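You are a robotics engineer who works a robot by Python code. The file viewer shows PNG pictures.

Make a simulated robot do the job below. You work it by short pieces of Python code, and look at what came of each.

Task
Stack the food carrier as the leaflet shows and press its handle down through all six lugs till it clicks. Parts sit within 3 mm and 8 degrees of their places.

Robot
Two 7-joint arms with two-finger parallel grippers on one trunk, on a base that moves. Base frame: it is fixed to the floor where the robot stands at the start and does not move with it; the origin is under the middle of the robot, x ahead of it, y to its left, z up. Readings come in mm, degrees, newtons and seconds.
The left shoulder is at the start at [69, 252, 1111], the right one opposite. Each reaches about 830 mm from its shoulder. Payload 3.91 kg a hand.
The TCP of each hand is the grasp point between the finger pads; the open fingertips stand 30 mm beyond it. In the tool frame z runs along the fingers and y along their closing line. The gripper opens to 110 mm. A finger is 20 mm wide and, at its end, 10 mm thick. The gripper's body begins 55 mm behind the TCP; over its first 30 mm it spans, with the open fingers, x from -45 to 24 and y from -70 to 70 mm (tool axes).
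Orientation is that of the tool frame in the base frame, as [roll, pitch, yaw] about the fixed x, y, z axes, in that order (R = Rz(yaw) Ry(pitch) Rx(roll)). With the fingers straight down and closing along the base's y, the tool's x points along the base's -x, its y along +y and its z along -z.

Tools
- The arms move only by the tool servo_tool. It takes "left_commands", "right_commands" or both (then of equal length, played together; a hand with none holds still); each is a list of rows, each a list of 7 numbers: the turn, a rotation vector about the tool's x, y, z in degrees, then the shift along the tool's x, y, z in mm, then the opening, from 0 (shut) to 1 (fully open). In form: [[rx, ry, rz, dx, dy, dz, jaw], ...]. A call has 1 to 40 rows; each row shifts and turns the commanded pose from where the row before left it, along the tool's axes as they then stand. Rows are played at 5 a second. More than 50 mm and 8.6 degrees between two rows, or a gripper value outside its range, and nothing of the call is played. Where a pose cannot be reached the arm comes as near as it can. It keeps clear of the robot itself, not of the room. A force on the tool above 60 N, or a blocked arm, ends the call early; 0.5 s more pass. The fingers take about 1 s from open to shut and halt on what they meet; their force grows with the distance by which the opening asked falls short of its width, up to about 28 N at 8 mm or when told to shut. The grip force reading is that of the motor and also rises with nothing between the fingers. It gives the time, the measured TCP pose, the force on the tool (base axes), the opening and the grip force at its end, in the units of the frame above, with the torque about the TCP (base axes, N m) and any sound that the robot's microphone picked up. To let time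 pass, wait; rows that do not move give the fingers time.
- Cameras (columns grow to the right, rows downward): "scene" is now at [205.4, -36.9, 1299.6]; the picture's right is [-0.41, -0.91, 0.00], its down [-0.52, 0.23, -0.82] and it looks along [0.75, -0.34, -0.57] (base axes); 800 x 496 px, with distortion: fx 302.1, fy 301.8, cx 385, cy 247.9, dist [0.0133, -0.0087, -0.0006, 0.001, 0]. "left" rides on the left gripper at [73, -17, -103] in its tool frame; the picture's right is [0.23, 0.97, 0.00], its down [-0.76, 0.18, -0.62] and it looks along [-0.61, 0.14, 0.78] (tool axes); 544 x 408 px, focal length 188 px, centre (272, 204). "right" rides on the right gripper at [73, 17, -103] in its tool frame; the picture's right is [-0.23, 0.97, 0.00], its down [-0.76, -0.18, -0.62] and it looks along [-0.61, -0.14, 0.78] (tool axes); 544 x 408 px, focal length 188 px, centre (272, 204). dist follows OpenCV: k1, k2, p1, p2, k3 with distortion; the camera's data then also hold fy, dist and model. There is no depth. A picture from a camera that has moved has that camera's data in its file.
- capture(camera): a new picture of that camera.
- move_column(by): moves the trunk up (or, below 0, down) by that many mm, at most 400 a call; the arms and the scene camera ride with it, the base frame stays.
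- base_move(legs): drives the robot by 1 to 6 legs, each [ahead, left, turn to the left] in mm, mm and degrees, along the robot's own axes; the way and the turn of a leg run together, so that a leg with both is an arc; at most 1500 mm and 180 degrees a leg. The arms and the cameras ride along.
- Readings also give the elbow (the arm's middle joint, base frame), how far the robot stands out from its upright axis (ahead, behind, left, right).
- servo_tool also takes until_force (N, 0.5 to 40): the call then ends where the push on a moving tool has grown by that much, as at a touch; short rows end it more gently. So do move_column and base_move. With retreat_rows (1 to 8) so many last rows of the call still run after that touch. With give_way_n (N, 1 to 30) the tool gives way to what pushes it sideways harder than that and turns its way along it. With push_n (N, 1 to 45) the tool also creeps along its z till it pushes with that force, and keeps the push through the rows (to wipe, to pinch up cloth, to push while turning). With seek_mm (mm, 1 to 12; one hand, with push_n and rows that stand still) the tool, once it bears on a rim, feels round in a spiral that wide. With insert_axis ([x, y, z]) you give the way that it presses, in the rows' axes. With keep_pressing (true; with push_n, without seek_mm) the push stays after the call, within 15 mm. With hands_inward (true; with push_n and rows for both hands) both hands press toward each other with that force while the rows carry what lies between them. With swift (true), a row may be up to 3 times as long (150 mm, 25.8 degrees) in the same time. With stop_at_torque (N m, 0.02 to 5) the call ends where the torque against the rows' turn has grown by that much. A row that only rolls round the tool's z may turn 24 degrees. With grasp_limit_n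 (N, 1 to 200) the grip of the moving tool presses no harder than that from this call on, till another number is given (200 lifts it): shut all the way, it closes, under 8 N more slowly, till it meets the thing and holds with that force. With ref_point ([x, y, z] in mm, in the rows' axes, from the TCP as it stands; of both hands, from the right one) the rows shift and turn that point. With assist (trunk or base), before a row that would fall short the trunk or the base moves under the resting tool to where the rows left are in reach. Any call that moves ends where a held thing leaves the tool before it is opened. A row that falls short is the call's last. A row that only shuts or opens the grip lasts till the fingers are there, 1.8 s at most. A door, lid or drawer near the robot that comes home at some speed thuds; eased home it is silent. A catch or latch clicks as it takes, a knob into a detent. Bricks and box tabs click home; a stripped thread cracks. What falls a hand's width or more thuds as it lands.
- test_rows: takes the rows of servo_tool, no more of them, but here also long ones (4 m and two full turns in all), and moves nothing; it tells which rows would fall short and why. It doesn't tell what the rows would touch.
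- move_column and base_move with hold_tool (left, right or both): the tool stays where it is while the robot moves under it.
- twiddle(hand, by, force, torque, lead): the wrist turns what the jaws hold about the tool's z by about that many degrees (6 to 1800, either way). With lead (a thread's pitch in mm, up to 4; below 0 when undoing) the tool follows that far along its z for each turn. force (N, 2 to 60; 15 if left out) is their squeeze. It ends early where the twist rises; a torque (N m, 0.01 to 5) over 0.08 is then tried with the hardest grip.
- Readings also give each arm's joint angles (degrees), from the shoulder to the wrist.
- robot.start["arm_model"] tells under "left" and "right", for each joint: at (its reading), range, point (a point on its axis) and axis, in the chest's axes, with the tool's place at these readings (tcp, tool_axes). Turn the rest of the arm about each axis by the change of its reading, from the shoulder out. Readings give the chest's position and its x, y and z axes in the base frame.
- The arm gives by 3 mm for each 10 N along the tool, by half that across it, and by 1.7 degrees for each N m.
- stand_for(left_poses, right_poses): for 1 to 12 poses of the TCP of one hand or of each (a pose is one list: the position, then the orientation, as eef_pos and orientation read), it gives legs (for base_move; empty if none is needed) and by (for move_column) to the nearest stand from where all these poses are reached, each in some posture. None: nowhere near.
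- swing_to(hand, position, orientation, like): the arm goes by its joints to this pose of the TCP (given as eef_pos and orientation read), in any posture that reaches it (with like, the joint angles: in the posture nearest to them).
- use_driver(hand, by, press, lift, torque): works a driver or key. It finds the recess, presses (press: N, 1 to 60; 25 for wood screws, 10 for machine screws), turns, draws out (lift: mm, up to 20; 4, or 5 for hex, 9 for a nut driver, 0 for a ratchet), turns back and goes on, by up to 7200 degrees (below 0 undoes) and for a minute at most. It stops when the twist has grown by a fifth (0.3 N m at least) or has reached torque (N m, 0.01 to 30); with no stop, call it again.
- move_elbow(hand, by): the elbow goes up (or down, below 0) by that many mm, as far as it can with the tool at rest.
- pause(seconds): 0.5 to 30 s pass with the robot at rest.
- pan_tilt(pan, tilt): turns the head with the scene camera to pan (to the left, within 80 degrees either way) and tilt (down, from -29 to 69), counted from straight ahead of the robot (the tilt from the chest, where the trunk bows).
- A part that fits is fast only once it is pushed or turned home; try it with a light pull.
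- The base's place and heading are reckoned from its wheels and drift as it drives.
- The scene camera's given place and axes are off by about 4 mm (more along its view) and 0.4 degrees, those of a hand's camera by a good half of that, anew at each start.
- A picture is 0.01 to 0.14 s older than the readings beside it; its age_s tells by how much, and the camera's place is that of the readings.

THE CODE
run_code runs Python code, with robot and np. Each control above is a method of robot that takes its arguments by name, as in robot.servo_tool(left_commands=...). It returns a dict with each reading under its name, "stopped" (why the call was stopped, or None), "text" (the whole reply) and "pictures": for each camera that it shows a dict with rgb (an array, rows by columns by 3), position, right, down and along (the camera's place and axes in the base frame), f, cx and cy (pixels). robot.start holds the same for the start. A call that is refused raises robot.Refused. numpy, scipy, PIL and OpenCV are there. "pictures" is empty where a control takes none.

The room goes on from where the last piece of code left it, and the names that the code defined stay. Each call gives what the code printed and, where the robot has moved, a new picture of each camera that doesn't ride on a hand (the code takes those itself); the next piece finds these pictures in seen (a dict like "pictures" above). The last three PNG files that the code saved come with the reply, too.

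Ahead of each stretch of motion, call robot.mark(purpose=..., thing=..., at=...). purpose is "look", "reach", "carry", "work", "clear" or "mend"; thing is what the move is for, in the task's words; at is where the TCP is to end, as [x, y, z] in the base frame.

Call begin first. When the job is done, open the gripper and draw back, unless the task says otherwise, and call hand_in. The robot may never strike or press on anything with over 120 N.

Request:
begin()

```text
The code runs in /workdir/runs/start0.
time: 0.0
left_eef_pos: [364.8, -23.7, 1177.2]
left_orientation: [180.0, 0.1, -180.0]
left_force: [-0.2, -0.4, 1.0]
left_torque: [0.02, -0.04, 0.01]
left_grip_width: 110.1
left_grasp_force: 0.2
left_joint angles: [139.4, 5.4, -66.1, 94.3, -65.8, 112.5, -81.8]
left_elbow: [379.4, 256.5, 1240.3]
right_eef_pos: [388.5, -417.3, 1159.4]
right_orientation: [-180.0, 0.1, 180.0]
right_force: [-0.7, -0.4, -0.6]
right_torque: [0.01, 0.0, -0.01]
right_grip_width: 110.2
right_grasp_force: 0.2
right_joint angles: [24.7, 119.9, 25.8, 106.5, 124.8, -98.9, 27.4]
right_elbow: [109.3, -534.5, 1285.4]
trunk travel left (down, up): [-375.0, 139.0]
robot x, y, heading: [1.0, 0.8, -0.2]
stands out: [449.0, 300.0, 322.0, 613.0]
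chest position: [52.0, -0.3, 1119.9]
chest axes: [[0.8749, 0.0, -0.4843], [0.0, 1.0, 0.0], [0.4843, 0.0, 0.8749]]
head pan, tilt: [-24.4, 34.4]
at 0 s; pictures: scene
```

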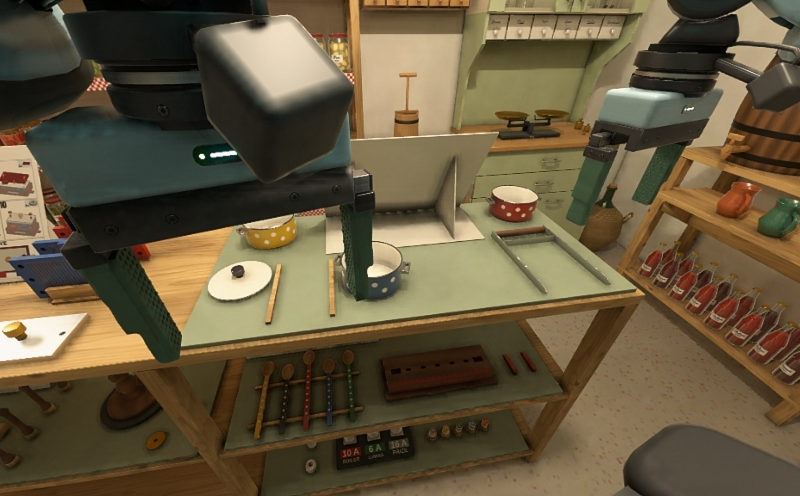

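```python
import cv2, json
from PIL import Image
print(robot.start.keys())
print(json.dumps(robot.start['arm_model'], default=str)[:3000])
def save(p,name,scale=2,crop=None):
    im=p['rgb']
    if crop: im=im[crop[1]:crop[3],crop[0]:crop[2]]
    im=cv2.resize(im,None,fx=scale,fy=scale,interpolation=cv2.INTER_CUBIC)
    Image.fromarray(im).save(name)
P={}
for c in ['scene','left','right']:
    r=robot.capture(camera=c)
    P[c]=r['pictures'][c]
    print({k:v for k,v in P[c].items() if k!='rgb'})
save(P['scene'],'s.png',3,(180,110,660,370))
save(P['left'],'l.png',2)
save(P['right'],'r.png',2)
```

```text
dict_keys(['stopped', 'text', 'time', 'left_eef_pos', 'left_orientation', 'left_force', 'left_torque', 'left_grip_width', 'left_grasp_force', 'left_joint angles', 'left_elbow', 'right_eef_pos', 'right_orientation', 'right_force', 'right_torque', 'right_grip_width', 'right_grasp_force', 'right_joint angles', 'right_elbow', 'trunk travel left (down, up)', 'robot x, y, heading', 'stands out', 'chest position', 'chest axes', 'head pan, tilt', 'pictures', 'arm_model'])
{"left": {"at": [139.44, 5.35, -66.07, 94.28, -65.84, 112.48, -81.76], "range": [[-66.0, 170.0], [-23.0, 147.0], [-147.0, 147.0], [2.0, 144.0], [-164.0, 164.0], [-115.0, 115.0], [-172.0, 172.0]], "point": [[20.0, 182.0, 0.0], [20.0, 252.0, 0.0], [84.6, 261.3, 75.5], [227.9, 255.7, 261.6], [217.1, 166.6, 311.6], [154.4, -24.4, 368.3], [181.0, -24.4, 320.1]], "axis": [[0.0, -1.0, 0.0], [-0.7597, 0.0, 0.6502], [-0.6474, -0.0933, -0.7564], [0.719, -0.4039, -0.5656], [0.3004, 0.9145, -0.2711], [0.8661, -0.1424, 0.4791], [-0.484, 0.0003, 0.8751]], "slides": [false, false, false, false, false, false, false], "tcp": [246.4, -24.5, 202.0], "tool_axes": [[-0.8751, -0.0008, -0.484], [-0.0006, 1.0, -0.0007], [0.484, -0.0003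, -0.8751]]}, "right": {"at": [24.66, 119.89, 25.82, 106.48, 124.81, -98.9, 27.36], "range": [[-66.0, 170.0], [-23.0, 147.0], [-147.0, 147.0], [2.0, 144.0], [-164.0, 164.0], [-115.0, 115.0], [-172.0, 172.0]], "point": [[20.0, -182.0, 0.0], [20.0, -252.0, 0.0], [-0.8, -338.6, 45.2], [-29.4, -534.0, 172.3], [38.3, -512.5, 246.6], [182.9, -417.6, 363.7], [209.6, -417.6, 315.6]], "axis": [[0.0, -1.0, 0.0], [-0.9088, 0.0, -0.4173], [-0.208, -0.867, 0.4529], [-0.7215, 0.4486, 0.5275], [0.6923, 0.454, 0.5608], [0.4019, -0.8881, 0.2228], [0.485, 0.0, -0.8745]], "slides": [false, false, false, false, false, false, false], "tcp": [275.1, -417.6, 197.6], "tool_axes": [[-0.8745, 0.0, -0.485], [0.0, 1.0, 0.0], [0.485, 0.0, -0.8745]]}}
{'position': array([ 205.4,  -36.9, 1299.6]), 'right': array([-0.4129, -0.9108,  0.    ]), 'down': array([-0.515 ,  0.2335, -0.8247]), 'along': array([ 0.7511, -0.3406, -0.5655]), 'f': 302.1, 'cx': 385.0, 'cy': 247.9, 'fy': 301.8, 'dist': array([ 0.0133, -0.0087, -0.0006,  0.001 ,  0.    ]), 'model': 'radial', 'age_s': 0.089}
{'position': array([ 291.5,  -41.1, 1281.4]), 'right': array([-2.274e-01,  9.739e-01, -5.000e-04]), 'down': array([0.761 , 0.178 , 0.6239]), 'along': array([ 0.6076,  0.1414, -0.7815]), 'f': 188.0, 'cx': 272.0, 'cy': 204.0, 'age_s': 0.073}
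{'position': array([ 313. , -400.8, 1262.8]), 'right': array([ 2.270e-01,  9.739e-01, -5.000e-04]), 'down': array([ 0.7612, -0.1771,  0.6238]), 'along': array([ 0.6074, -0.1419, -0.7816]), 'f': 188.0, 'cx': 272.0, 'cy': 204.0, 'age_s': 0.077}
at 0 s; pictures: s.png, l.png, r.png
```

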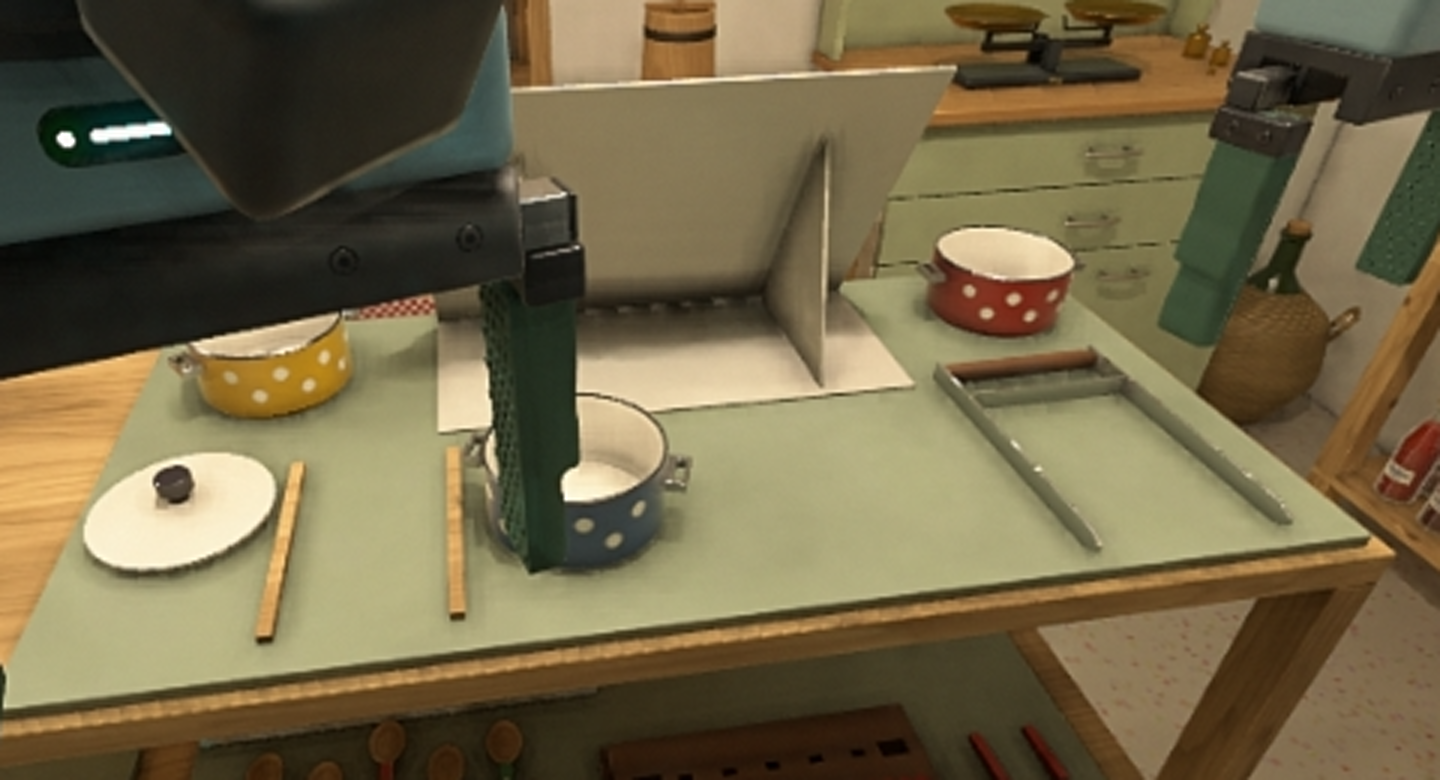

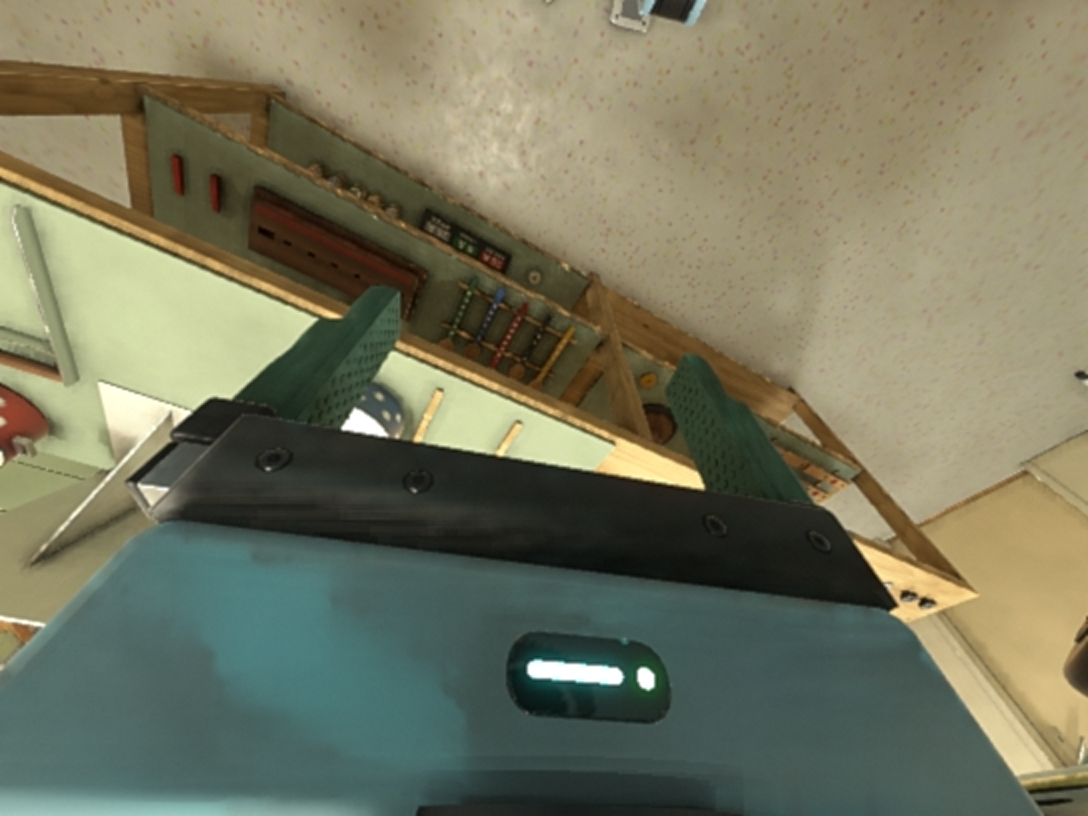

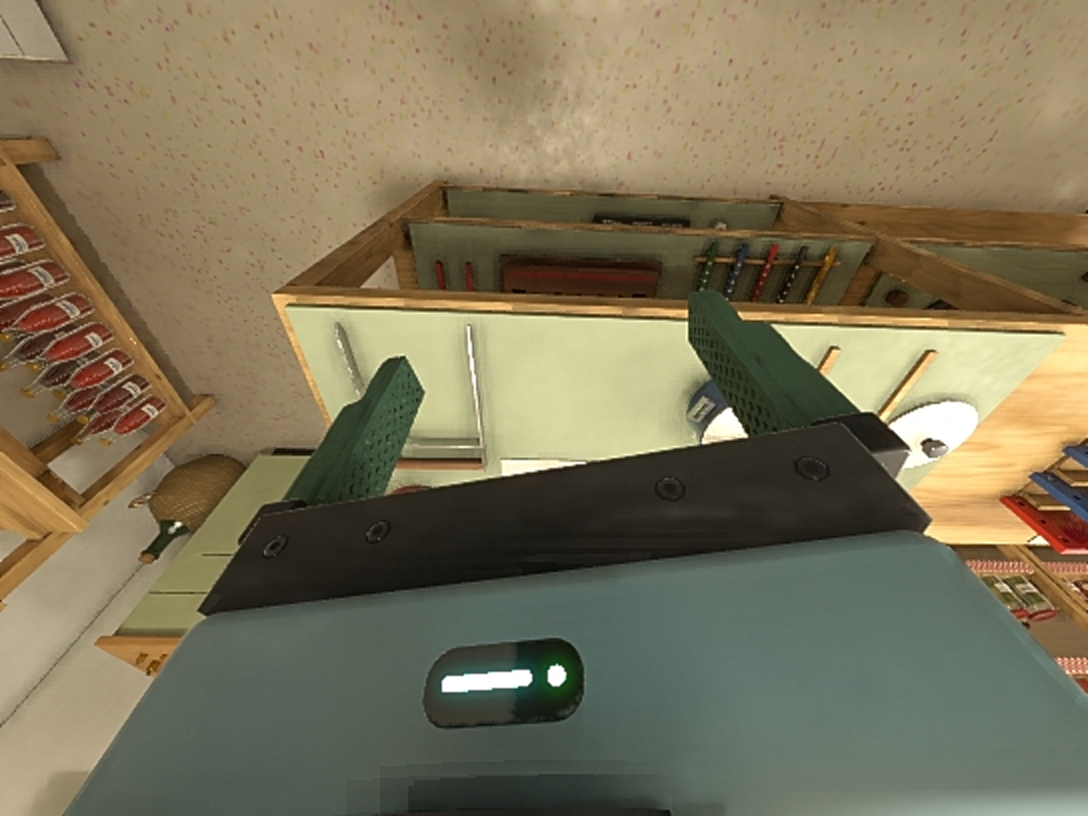

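```python
from scipy.spatial.transform import Rotation as Rot
def ray(p,u,v):
    if 'dist' in p:
        K=np.array([[p['f'],0,p['cx']],[0,p.get('fy',p['f']),p['cy']],[0,0,1]])
        x,y=cv2.undistortPoints(np.array([[[u,v]]],float),K,np.array(p['dist'],float))[0,0]
    else:
        x=(u-p['cx'])/p['f']; y=(v-p['cy'])/p['f']
    d=x*np.array(p['right'])+y*np.array(p['down'])+np.array(p['along'])
    return np.array(p['position'],float),d/np.linalg.norm(d)
def onz(p,u,v,z):
    o,d=ray(p,u,v); return o+d*(z-o[2])/d[2]
def proj(p,X):
    X=np.atleast_2d(np.array(X,float))-np.array(p['position'])
    c=np.stack([X@p['right'],X@p['down'],X@p['along']],1)
    x=c[:,0]/c[:,2]; y=c[:,1]/c[:,2]
    if 'dist' in p:
        k1,k2,p1,p2,k3=p['dist']; r2=x*x+y*y; f=1+k1*r2+k2*r2**2+k3*r2**3
        x,y=x*f+2*p1*x*y+p2*(r2+2*x*x), y*f+p1*(r2+2*y*y)+2*p2*x*y
    return np.stack([p['f']*x+p['cx'],p.get('fy',p['f'])*y+p['cy']],1)
def tri(obs):
    A=np.zeros((3,3));b=np.zeros(3);R=[]
    for p,u,v in obs:
        o,d=ray(p,u,v);M=np.eye(3)-np.outer(d,d);A+=M;b+=M@o;R.append((M,o))
    X=np.linalg.solve(A,b)
    return X,[round(float(np.linalg.norm(M@(X-o))),1) for M,o in R]
np.set_printoptions(precision=1,suppress=True)
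S,L,Rr=P['scene'],P['left'],P['right']
def sc(u,v): return (S,180+(u+.5)/3-.5,110+(v+.5)/3-.5)
def lc(u,v): return (L,(u+.5)/2-.5,(v+.5)/2-.5)
def rc(u,v): return (Rr,(u+.5)/2-.5,(v+.5)/2-.5)
print('table corner',tri([sc(1368,541),rc(286,306)]))
print('stick1 tip',tri([sc(457,612),rc(835,348),lc(439,390)]))
print('stick2 tip',tri([sc(264,636),rc(931,351),lc(518,422)]))
print('leg tip1',tri([sc(1099,546),rc(469,325),lc(20,206)]))
print('leg tip2',tri([sc(1288,521),rc(338,323)]))
print('knob',tri([sc(174,482),rc(935,448)]))
print('stand base corner',tri([sc(913,385),rc(501,460),lc(98,381)]))
```

```text
table corner (array([ 420.6, -722.8,  859.7]), [4.5, 4.5])
stick1 tip (array([ 613.2, -112.5,  868. ]), [3.1, 3.9, 0.8])
stick2 tip (array([644.7,   2. , 867.2]), [2.5, 4.0, 1.5])
leg tip1 (array([ 483.4, -526.2,  872.3]), [6.3, 3.7, 3.4])
leg tip2 (array([ 447.3, -665.7,  877. ]), [4.9, 4.9])
knob (array([792.9,  40.5, 893.6]), [2.6, 2.6])
stand base corner (array([ 710.5, -560.3,  863.2]), [6.2, 3.2, 3.1])
at 0 s; pictures: none, as the robot has not moved
```

```python
def topdown(p,x0,x1,y0,y1,z,res=1.0,grid=100,name=None):
    xs=np.arange(x1,x0,-res); ys=np.arange(y1,y0,-res)
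    X,Y=np.meshgrid(xs,ys,indexing='ij')
    pts=np.stack([X.ravel(),Y.ravel(),np.full(X.size,z)],1)
    uv=proj(p,pts).astype(np.float32)
    behind=((pts-np.array(p['position']))@np.array(p['along']))<=1
    uv[behind]=-100
    im=cv2.remap(p['rgb'],uv[:,0].reshape(X.shape),uv[:,1].reshape(X.shape),cv2.INTER_CUBIC)
    im=np.ascontiguousarray(im)
    if grid:
        for x in np.arange(np.ceil(x0/grid)*grid,x1,grid):
            r=int(round((x1-x)/res)); cv2.line(im,(0,r),(im.shape[1],r),(0,255,255),1); cv2.putText(im,str(int(x)),(2,r-2),0,0.45,(255,0,0),1)
        for y in np.arange(np.ceil(y0/grid)*grid,y1,grid):
            c=int(round((y1-y)/res)); cv2.line(im,(c,0),(c,im.shape[0]),(0,255,255),1); cv2.putText(im,str(int(y)),(c+2,12),0,0.45,(255,0,0),1)
    if name: Image.fromarray(im).save(name)
    return im
topdown(S,300,1300,-1000,600,860,1.25,100,'t.png')
save(S,'s.png',2)
```

```text
at 0 s; pictures: t.png, s.png
```

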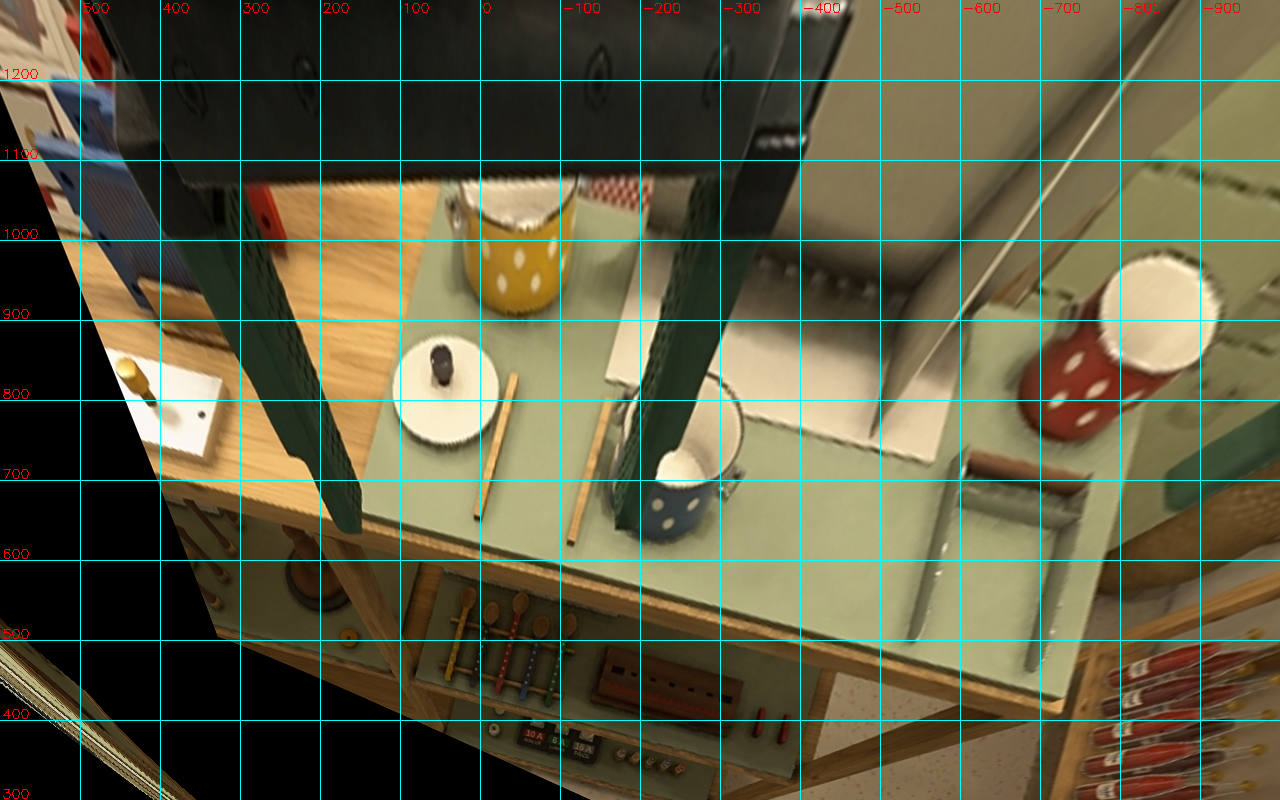

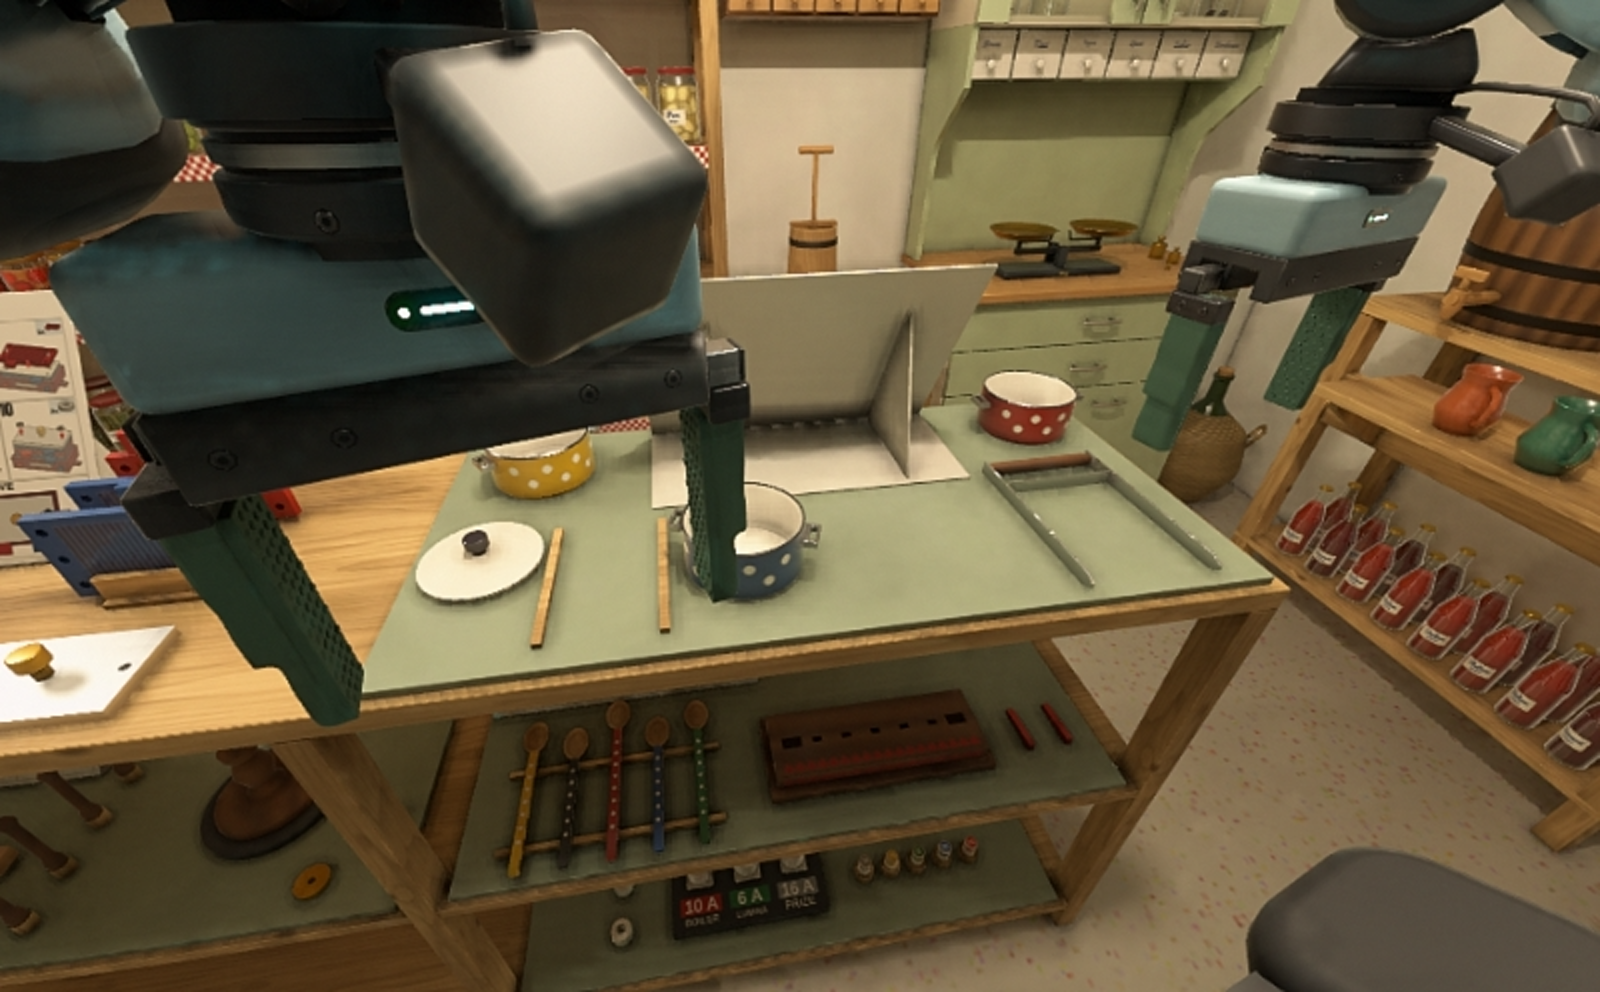

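```python
th=np.radians(-15.0)
U=np.array([np.cos(th),np.sin(th),0]); V=np.array([-np.sin(th),np.cos(th),0]); Z=np.array([0,0,1.])
def T(X): X=np.array(X); return np.array([X@U,X@V,X[2]])
def B(u,v,z): return u*U+v*V+z*Z
def s2(u,v): return (S,(u+.5)/2-.5,(v+.5)/2-.5)
X,e=tri([sc(826,141),lc(30,565)]);print('fin top',X,T(X),e)
X,e=tri([sc(822,386),lc(171,411)]);print('fin foot',X,T(X),e)
for n,a in dict(base_nr=sc(913,385),base_nl=sc(439,432),base_fr=sc(842,288),far_edge=sc(860,283),fin_far=sc(766,298),mat_l=s2(363,692),mat_r=s2(1272,579),mat_fl=s2(472,454)).items():
    X=onz(*a,860);print(n,X,T(X))
o,d=ray(*sc(955,66))
for z in [1080,1100,1120,1140]:
    print(T(o+d*(z-o[2])/d[2]))
o,d=ray(*sc(520,89))
for z in [1080,1100,1120,1140]:
    print(T(o+d*(z-o[2])/d[2]))
for n,a in dict(rackfoot=s2(1560,845),rackfoot2=s2(1235,540),leg=s2(1070,922),jar=s2(1195,497)).items():
    X=onz(*a,0);print(n,X,T(X))
```

```text
fin top [ 739.5 -446.2 1091.7] [ 829.8 -239.6 1091.7] [0.7, 0.7]
fin foot [ 703.9 -447.   899.9] [ 795.6 -249.6  899.9] [0.6, 0.6]
base_nr [ 722.  -564.2  860. ] [ 843.5 -358.1  860. ]
base_nl [ 827.  -156.6  860. ] [839.3  62.8 860. ]
base_fr [ 908.5 -622.5  860. ] [1038.7 -366.1  860. ]
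far_edge [ 910.4 -647.4  860. ] [1046.9 -389.8  860. ]
fin_far [ 922.4 -535.7  860. ] [1029.6 -278.7  860. ]
mat_l [660.8 146.9 860. ] [600.3 312.9 860. ]
mat_r [ 426.2 -723.5  860. ] [ 598.9 -588.6  860. ]
mat_fl [1062.9   43.1  860. ] [1015.5  316.7  860. ]
[1059.3 -455.5 1080. ]
[ 981.8 -412.4 1100. ]
[ 904.2 -369.3 1120. ]
[ 826.7 -326.3 1140. ]
[1048.3  -34.  1080. ]
[ 971.8  -29.3 1100. ]
[ 895.2  -24.6 1120. ]
[ 818.7  -20.  1140. ]
rackfoot [   90.8 -1777.6     0. ] [  547.8 -1693.5     0. ]
rackfoot2 [ 1034.2 -2155.4     0. ] [ 1556.8 -1814.3     0. ]
leg [ 416.9 -746.8    0. ] [ 596.  -613.4    0. ]
jar [ 1265.2 -2275.3    -0. ] [ 1811.  -1870.3    -0. ]
at 0 s; pictures: none, as the robot has not moved
```

```python
for a in [lc(630,28),lc(690,22),lc(548,2),lc(1080,376)]:
    for z in [0,60,150]:
        print(z,onz(*a,z),end=' | ')
    print()
def rpy(R): return Rot.from_matrix(R).as_euler('xyz',degrees=True)
def Rm(o): return Rot.from_euler('xyz',o,degrees=True).as_matrix()
def frame(z,x):
    z=np.array(z,float);z/=np.linalg.norm(z);x=np.array(x,float);x=x-z*(x@z);x/=np.linalg.norm(x)
    return np.stack([x,np.cross(z,x),z],1)
def pose(p,R): return [float(a) for a in list(p)+list(rpy(R))]
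for nm,x in [('far',U),('right',-V),('left',V)]:
  for (u,z) in [(950,1200),(1000,1180),(1080,1150)]:
    ps=pose(B(u,-200,z),frame(-Z,x))
    try:
        r=robot.stand_for(right_poses=[ps]); print(nm,u,z,r['text'])
    except Exception as e: print(e)
r=robot.stand_for(right_poses=[pose(B(910,-501,920),frame(-Z,-U))]);print(r)
r=robot.stand_for(left_poses=[pose(B(890,206,920),frame(-Z,-U))]);print(r)
```

```text
0 [ 97.2 124.6   0. ] | 60 [106.3 116.9  60. ] | 150 [120.  105.2 150. ] | 
0 [ 55.  260.8   0. ] | 60 [ 66.1 246.7  60. ] | 150 [ 82.7 225.5 150. ] | 
0 [100.3 -78.    0. ] | 60 [109.3 -76.3  60. ] | 150 [122.7 -73.7 150. ] | 
0 [ 625.5 2277.7    0. ] | 60 [ 609.9 2169.1   60. ] | 150 [ 586.4 2006.2  150. ] | 
far 950 1200 legs: [[300.0, 0.0, 0.0], [0.0, 0.0, 30.0]]
by: 100.0
far 1000 1180 legs: [[225.0, -225.0, 0.0], [0.0, 0.0, 60.0]]
by: 100.0
far 1080 1150 legs: [[225.0, -225.0, 0.0], [0.0, 0.0, 60.0]]
by: 100.0
right 950 1200 legs: [[300.0, 0.0, 0.0], [0.0, 0.0, 30.0]]
by: 100.0
right 1000 1180 legs: [[225.0, -225.0, 0.0], [0.0, 0.0, 60.0]]
by: 100.0
right 1080 1150 legs: [[225.0, -225.0, 0.0], [0.0, 0.0, 60.0]]
by: 100.0
left 950 1200 legs: [[300.0, 0.0, 0.0], [0.0, 0.0, 30.0]]
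by: 100.0
left 1000 1180 legs: [[225.0, -225.0, 0.0], [0.0, 0.0, 60.0]]
by: 100.0
left 1080 1150 legs: [[225.0, -225.0, 0.0], [0.0, 0.0, 60.0]]
by: 100.0
{'stopped': None, 'text': 'legs: [[225.0, -225.0, 0.0]]\nby: 0.0', 'legs': [[225.0, -225.0, 0.0]], 'by': 0.0, 'pictures': {}}
{'stopped': None, 'text': 'legs: [[225.0, -150.0, 0.0], [0.0, 0.0, -30.0]]\nby: 0.0', 'legs': [[225.0, -150.0, 0.0], [0.0, 0.0, -30.0]], 'by': 0.0, 'pictures': {}}
at 0 s; pictures: scene
```

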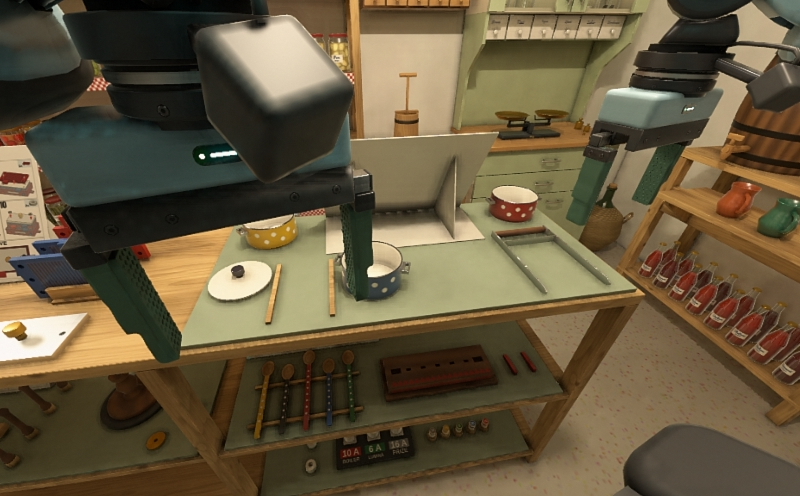

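```python
a=topdown(L,-100,900,-700,700,0,2,100)
b=topdown(Rr,-100,900,-700,700,0,2,100)
Image.fromarray(np.vstack([a,b])).save('t.png')
save(L,'l.png',6,(240,0,400,60))
```

```text
at 0 s; pictures: t.png, l.png
```

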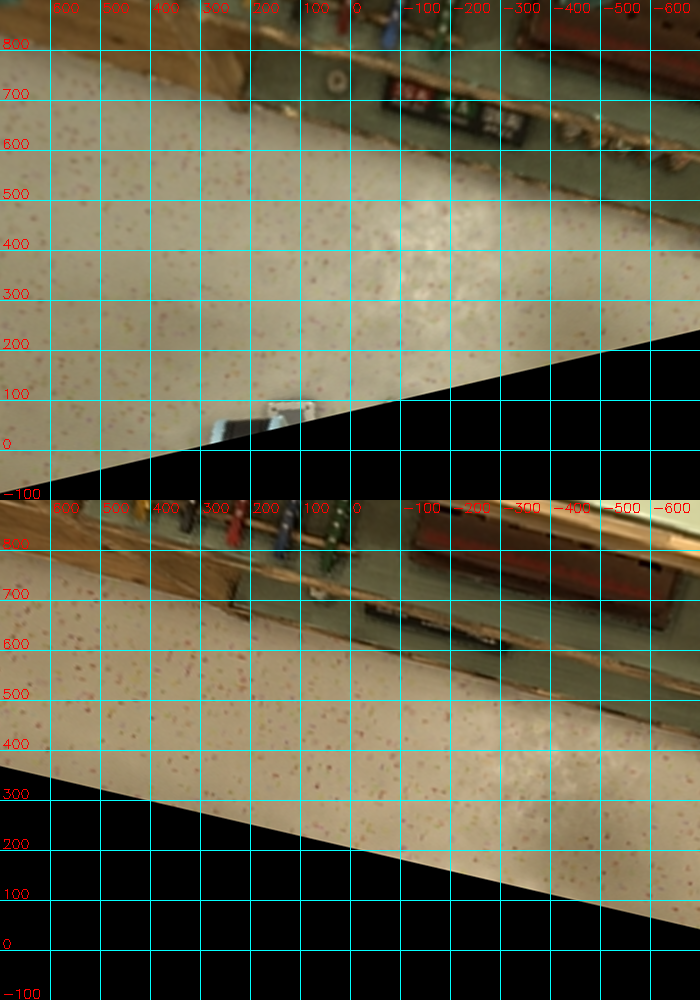

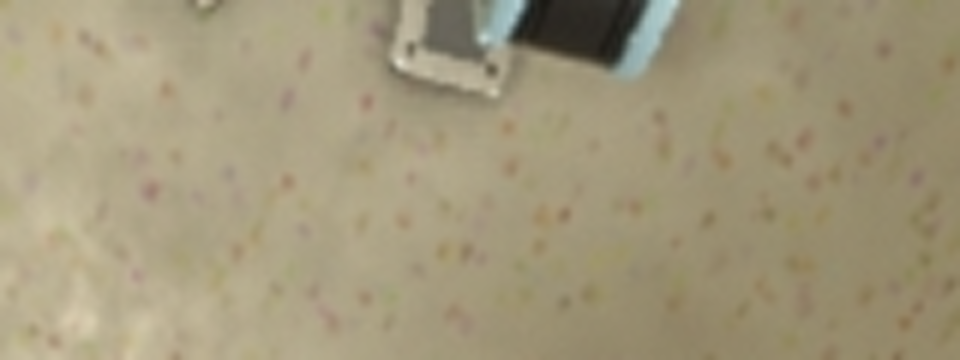

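```python
from scipy.optimize import least_squares
AM=robot.start['arm_model']
def fk(hand,q,chest):
    m=AM[hand]; cp,cR=chest
    R=np.eye(3); t=np.zeros(3); pts=[]
    for i in range(7):
        a=np.array(m['axis'][i]);a/=np.linalg.norm(a); p=np.array(m['point'][i])
        pts.append(cp+cR@(R@p+t))
        Ri=Rot.from_rotvec(a*np.radians(q[i]-m['at'][i])).as_matrix()
        t=t+R@(p-Ri@p); R=R@Ri
    return cp+cR@(R@np.array(m['tcp'])+t), cR@R@np.array(m['tool_axes']).T, pts
def chest_of(r): return np.array(r['chest position']),np.array(r['chest axes']).T
C0=chest_of(robot.start)
for h in ['left','right']:
    p,R,pts=fk(h,robot.start[h+'_joint angles'],C0);print(p,rpy(R),pts[3])
def chest_at(u,v,head,dz=0):
    Rz=Rot.from_euler('z',head,degrees=True).as_matrix()
    return B(u,v,dz)+Rz@np.array([51,0,1119.9]),Rz@C0[1]
def ik(hand,p,R,chest,q0,w=0.02,margin=3):
    rg=np.array(AM[hand]['range']); lo,hi=rg[:,0]+margin,rg[:,1]-margin
    q0=np.clip(np.array(q0,float),lo+.01,hi-.01)
    def f(q):
        pp,RR,_=fk(hand,q,chest)
        return np.r_[pp-p,np.degrees(Rot.from_matrix(RR@R.T).as_rotvec())*3,w*(q-q0)]
    s=least_squares(f,q0,bounds=(lo,hi),max_nfev=60)
    e=f(s.x); return s.x,np.linalg.norm(e[:3]),np.linalg.norm(e[3:6])/3
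def ik_all(hand,p,R,chest,n=14,seed=0):
    rg=np.array(AM[hand]['range']); rs=np.random.RandomState(seed); out=[]
    for i in range(n):
        q0=robot.start[hand+'_joint angles'] if i==0 else rs.uniform(rg[:,0],rg[:,1])
        q,e,a=ik(hand,p,R,chest,q0)
        if e<2 and a<1: out.append(q)
    return out
ch=chest_at(340,-150,-15)
print(T(fk('right',AM['right']['at'],ch)[2][1]))
for hand,v in [('right',-300),('left',0)]:
  for nm,x in [('far',U),('right',-V),('left',V)]:
    for (u,z) in [(950,1200),(1000,1170)]:
        so=ik_all(hand,B(u,v,z),frame(-Z,x),ch,8)
        print(hand,nm,u,z,len(so))
        for q in so[:3]: print('    ',q,T(fk(hand,q,ch)[2][3]))
```

```text
[ 365.5  -24.4 1177. ] [ 180.    -0.1 -180. ] [ 378.2  255.7 1238.2]
[ 388.3 -417.9 1159.6] [-180.     0.1  180. ] [ 109.6 -534.3 1285. ]
[ 408.5 -402.  1110.2]
right far 950 1200 2
     [ 150.2   10.6 -101.2   42.8  -65.   109.    33.3] [ 695.7 -434.4 1277.8]
     [ 147.2   11.   -92.6   42.8  107.5 -112.  -145.5] [ 701.9 -436.  1266.4]
right far 1000 1170 0
right right 950 1200 1
     [ 151.9   10.3 -106.    42.8  -60.8  107.4  122.4] [ 692.1 -432.8 1284.2]
right right 1000 1170 0
right left 950 1200 2
     [ 147.2   11.   -92.6   42.8  107.5 -112.   124.6] [ 701.9 -436.1 1266.4]
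     [ 155.5    8.9 -116.7   42.7  -51.5  104.   -59.9] [ 684.2 -426.7 1297.4]
right left 1000 1170 0
left far 950 1200 3
     [147.3  10.9 -92.7  42.6 -72.4 112.   34.5] [ 701.9  135.6 1266.5]
     [ 150.2   10.6 -101.2   42.7  -65.   109.    33.3] [ 695.8  134.3 1277.8]
     [ 147.2   11.   -92.7   42.7  107.5 -112.  -145.5] [ 702.   135.8 1266.4]
left far 1000 1170 0
left right 950 1200 3
     [147.3  11.  -92.7  42.7 -72.4 112.  -55.5] [ 701.9  135.9 1266.5]
     [ 147.2   11.   -92.6   42.8  107.5 -112.   124.6] [ 701.9  136.1 1266.4]
     [ 155.5    8.8 -116.7   42.7  -51.5  104.   -59.9] [ 684.2  126.7 1297.4]
left right 1000 1170 0
left left 950 1200 1
     [ 151.9   10.2 -106.    42.7  -60.9  107.4  122.4] [ 692.2  132.7 1284.1]
left left 1000 1170 0
at 0 s; pictures: none, as the robot has not moved
```

```python
robot.mark(purpose='reach',thing='food carrier parts on the table',at=[640,-360,1177])
r=robot.base_move(legs=[[316,-204,-15]])
print(r['text'])
r=robot.pan_tilt(pan=0,tilt=48)
print(r['text'])
last=r
```

```text
time: 6.8
left_eef_pos: [603.3, -314.9, 1177.8]
left_orientation: [-180.0, 0.1, 167.2]
left_force: [-0.3, -0.2, 0.0]
left_torque: [0.02, 0.0, -0.01]
left_grip_width: 110.1
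left_grasp_force: 0.1
left_joint angles: [139.4, 5.4, -66.1, 94.3, -65.8, 112.5, -81.8]
left_elbow: [679.6, -44.5, 1240.1]
right_eef_pos: [538.7, -703.5, 1159.5]
right_orientation: [180.0, 0.0, 167.3]
right_force: [-0.1, 0.2, 0.1]
right_torque: [0.02, 0.0, -0.01]
right_grip_width: 110.2
right_grasp_force: 0.1
right_joint angles: [24.7, 119.9, 25.8, 106.5, 124.8, -98.9, 27.4]
right_elbow: [241.0, -754.7, 1286.9]
trunk travel left (down, up): [-375.0, 139.0]
robot x, y, heading: [250.5, -209.9, -12.7]
stands out: [449.0, 300.0, 322.0, 613.0]
chest position: [303.6, -220.4, 1120.5]
chest axes: [[0.853, -0.1944, -0.4843], [0.2222, 0.975, 0.0], [0.4722, -0.1076, 0.8749]]
head pan, tilt: [-24.4, 34.4]
stops so far: 1
stopped in leg 1: the robot was blocked (the scanner: something stands in the base's way); the commanded pose is now the measured one
time: 8.1
left_eef_pos: [603.3, -314.9, 1177.8]
left_orientation: [-180.0, 0.1, 167.2]
left_force: [-0.5, 0.1, 0.6]
left_torque: [0.01, 0.01, 0.0]
left_grip_width: 110.1
left_grasp_force: 0.0
left_joint angles: [139.4, 5.4, -66.1, 94.3, -65.8, 112.5, -81.8]
left_elbow: [679.6, -44.5, 1240.1]
right_eef_pos: [538.7, -703.5, 1159.4]
right_orientation: [180.0, 0.0, 167.3]
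right_force: [-0.5, -0.3, 0.0]
right_torque: [-0.01, 0.01, 0.01]
right_grip_width: 110.2
right_grasp_force: 0.1
right_joint angles: [24.7, 119.9, 25.8, 106.5, 124.8, -98.9, 27.4]
right_elbow: [241.0, -754.7, 1286.9]
trunk travel left (down, up): [-375.0, 139.0]
robot x, y, heading: [250.5, -209.9, -12.7]
stands out: [449.0, 300.0, 322.0, 613.0]
chest position: [303.6, -220.4, 1120.5]
chest axes: [[0.853, -0.1944, -0.4843], [0.2222, 0.975, 0.0], [0.4722, -0.1076, 0.8749]]
head pan, tilt: [0.0, 48.1]
stops so far: 1
at 8 s; pictures: scene
```

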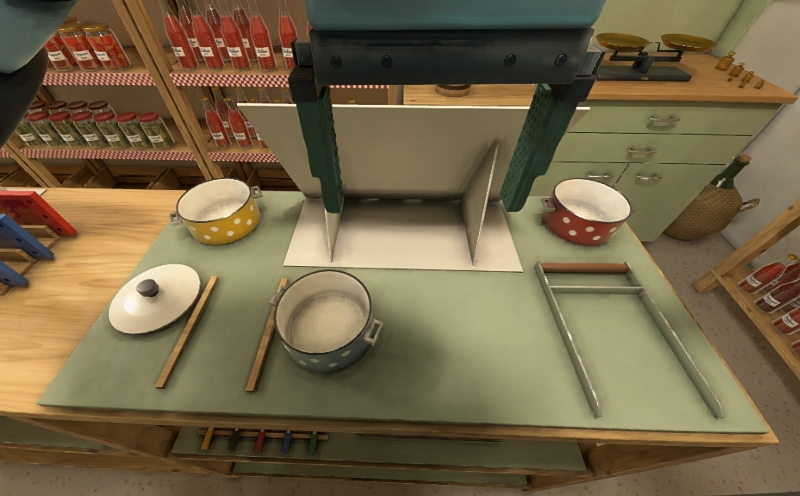

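```python
S1=seen['scene']
print({k:v for k,v in S1.items() if k!='rgb'})
save(S1,'s.png',4,(90,160,420,410))
save(S1,'s2.png',4,(480,160,780,440))
topdown(S1,350,1150,-850,250,860,0.9,100,'t.png')
```

```text
{'position': array([ 451.6, -255.3, 1279.4]), 'right': array([-0.2, -1. ,  0. ]), 'down': array([-0.7,  0.2, -0.7]), 'along': array([ 0.7, -0.1, -0.7]), 'f': 302.1, 'cx': 385.0, 'cy': 247.9, 'fy': 301.8, 'dist': array([ 0., -0., -0.,  0.,  0.]), 'model': 'radial', 'age_s': 0.077}
at 8 s; pictures: s.png, s2.png, t.png
```

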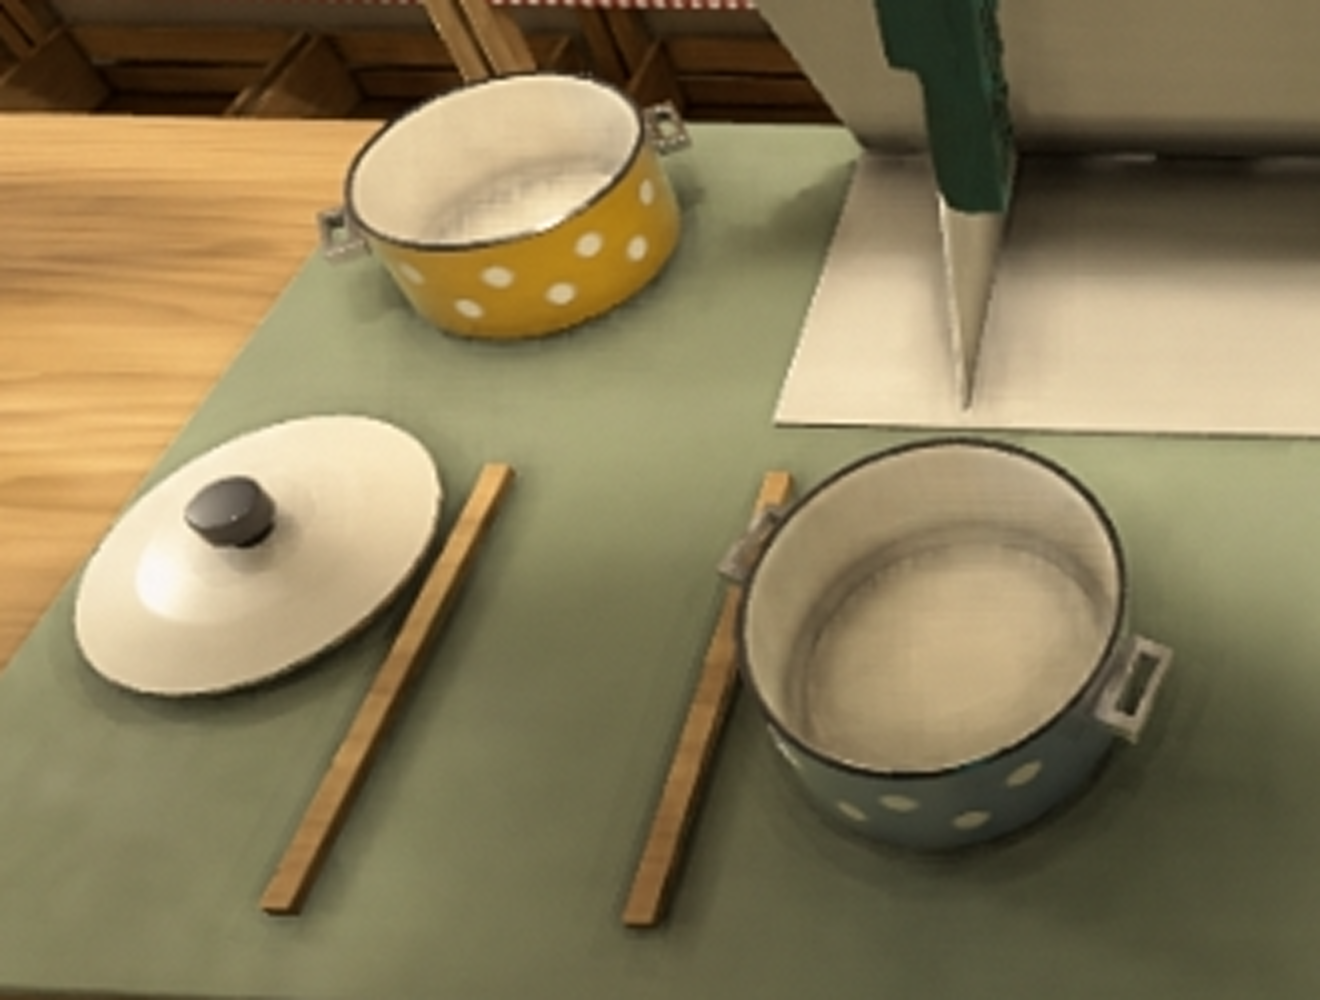

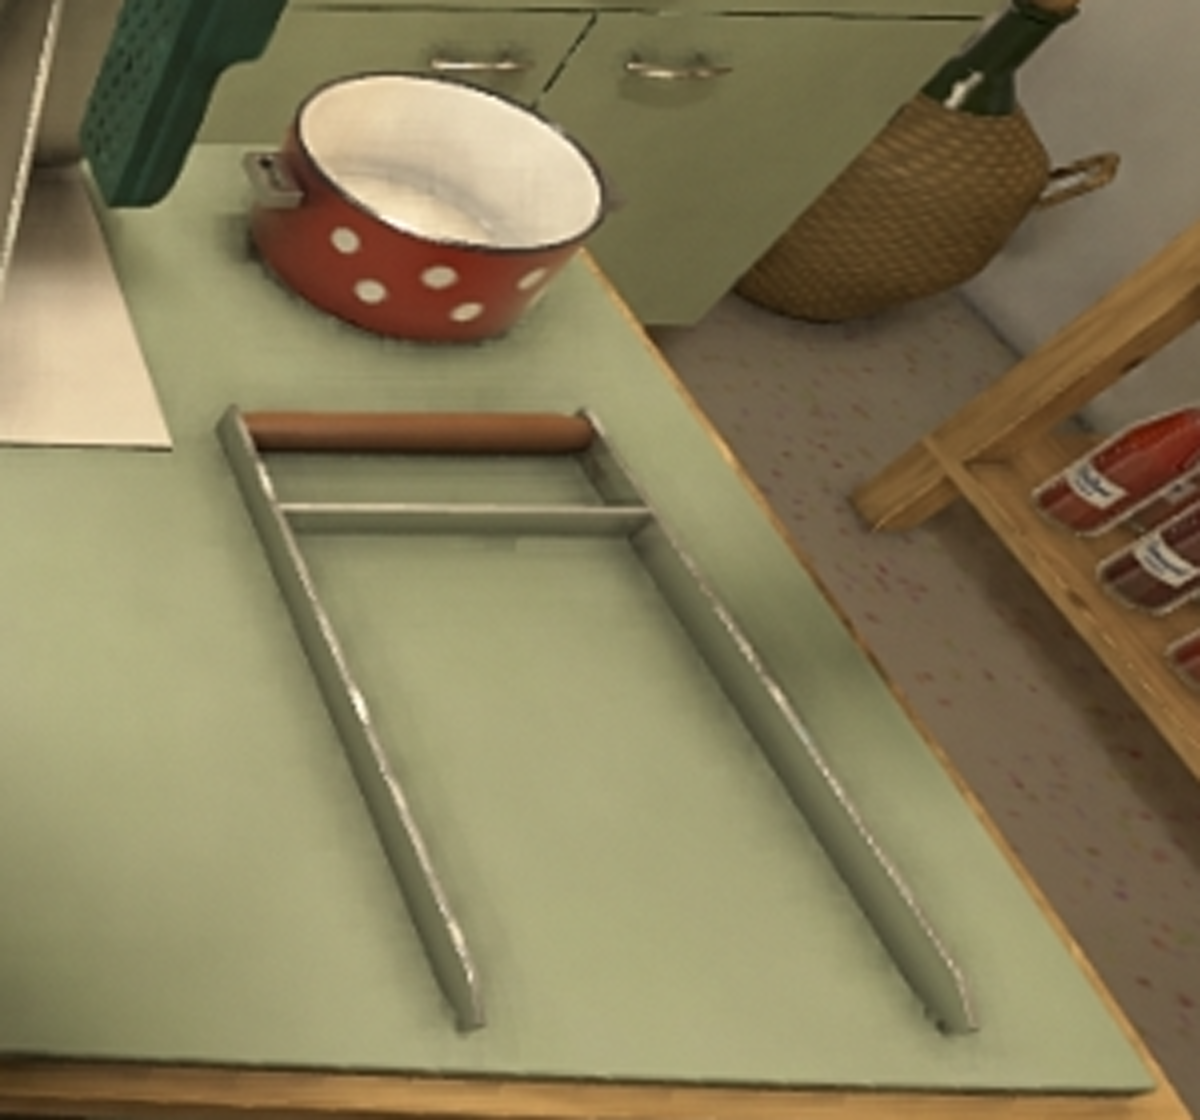

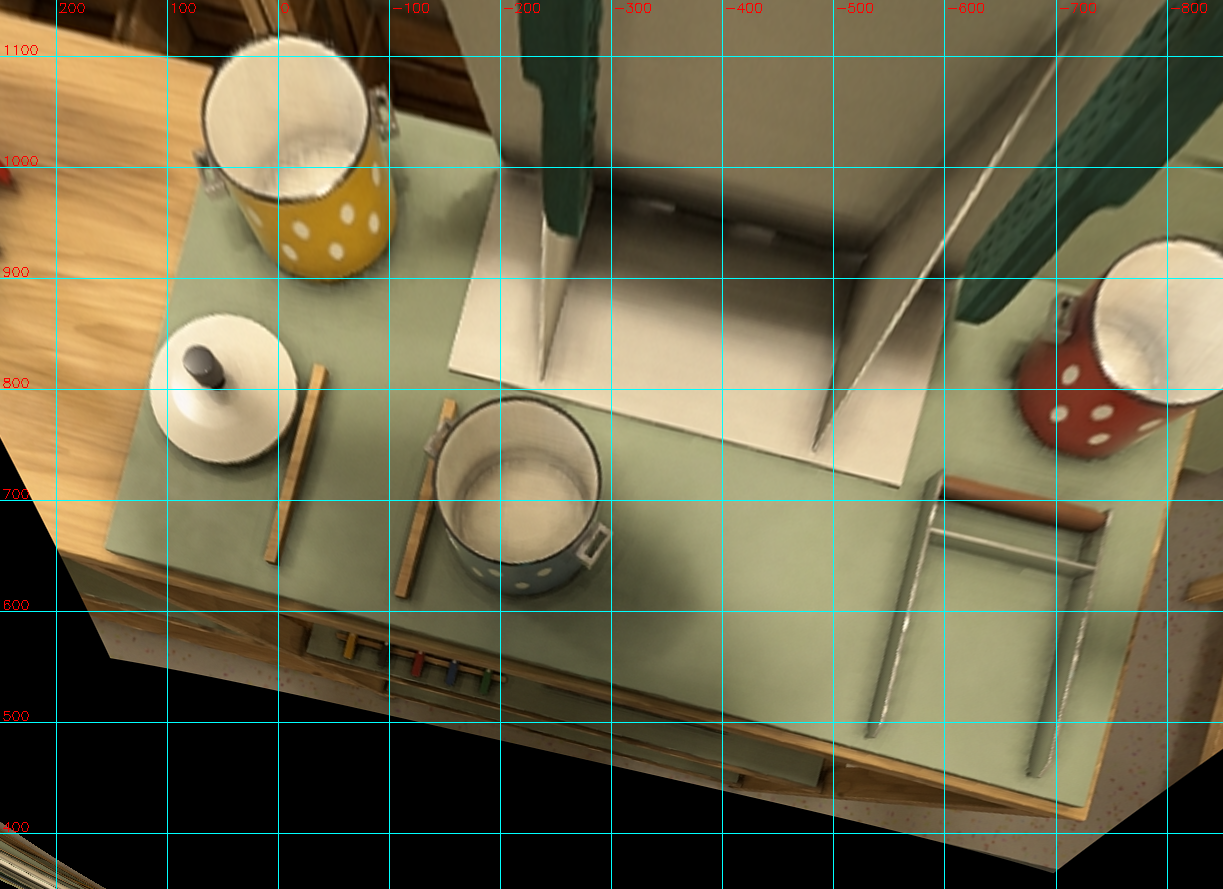

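```python
np.set_printoptions(precision=2,suppress=True)
def cap(c): return robot.capture(camera=c)['pictures'][c]
L1=cap('left');R1=cap('right')
save(L1,'l.png',3,(0,0,544,300));save(R1,'r.png',3,(0,0,544,300))
def a1(u,v): return (S1,90+(u+.5)/4-.5,160+(v+.5)/4-.5)
def a2(u,v): return (S1,480+(u+.5)/4-.5,160+(v+.5)/4-.5)
for n,o in dict(topR=[sc(955,66),(S1,590,107)],corner=[sc(1368,541),a2(1155,1088)],base_nr=[sc(913,385),a2(171,448)],base_nl=[sc(439,432),a1(775,423)],
  st1=[sc(457,612),a1(640,921)],st2=[sc(264,636),a1(279,906)],tip1=[sc(1099,546),a2(473,1025)],tip2=[sc(1288,521),a2(964,1028)],
  finT=[sc(826,141),(S1,497,141)],matL=[s2(363,692),(S1,37,404)],knob=[sc(174,477),a1(228,497)]).items():
    X,e=tri(o);print(n,X,T(X),e)
o,d=ray(S1,237,103)
for z in [1100,1110,1120,1130]: print(T(o+d*(z-o[2])/d[2]))
```

```text
topR [ 730.11 -546.25 1135.11] [ 846.61 -338.67 1135.11] [1.2, 1.2]
corner [ 424.41 -722.1   860.47] [ 596.85 -587.65  860.47] [1.2, 1.2]
base_nr [ 702.78 -546.47  875.84] [ 820.27 -345.96  875.84] [1.4, 1.4]
base_nl [ 812.19 -154.81  868.84] [824.59  60.67 868.84] [1.6, 1.6]
st1 [ 611.33 -112.71  871.98] [619.67  49.35 871.98] [2.2, 2.2]
st2 [641.94   0.93 871.24] [619.82 167.04 871.24] [1.9, 1.9]
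tip1 [ 485.4  -519.99  880.68] [ 603.45 -376.64  880.68] [0.2, 0.2]
tip2 [ 451.68 -663.42  878.03] [ 607.99 -523.91  878.03] [0.1, 0.1]
finT [ 794.15 -489.1  1069.07] [ 893.67 -266.89 1069.07] [0.9, 0.9]
matL [649.3  142.38 871.85] [590.32 305.57 871.85] [0.6, 0.6]
knob [792.36  39.18 900.62] [755.23 242.92 900.62] [0.5, 0.5]
[ 926.63   93.06 1100.  ]
[ 902.97   80.64 1110.  ]
[ 879.32   68.23 1120.  ]
[ 855.67   55.81 1130.  ]
at 8 s; pictures: l.png, r.png
```

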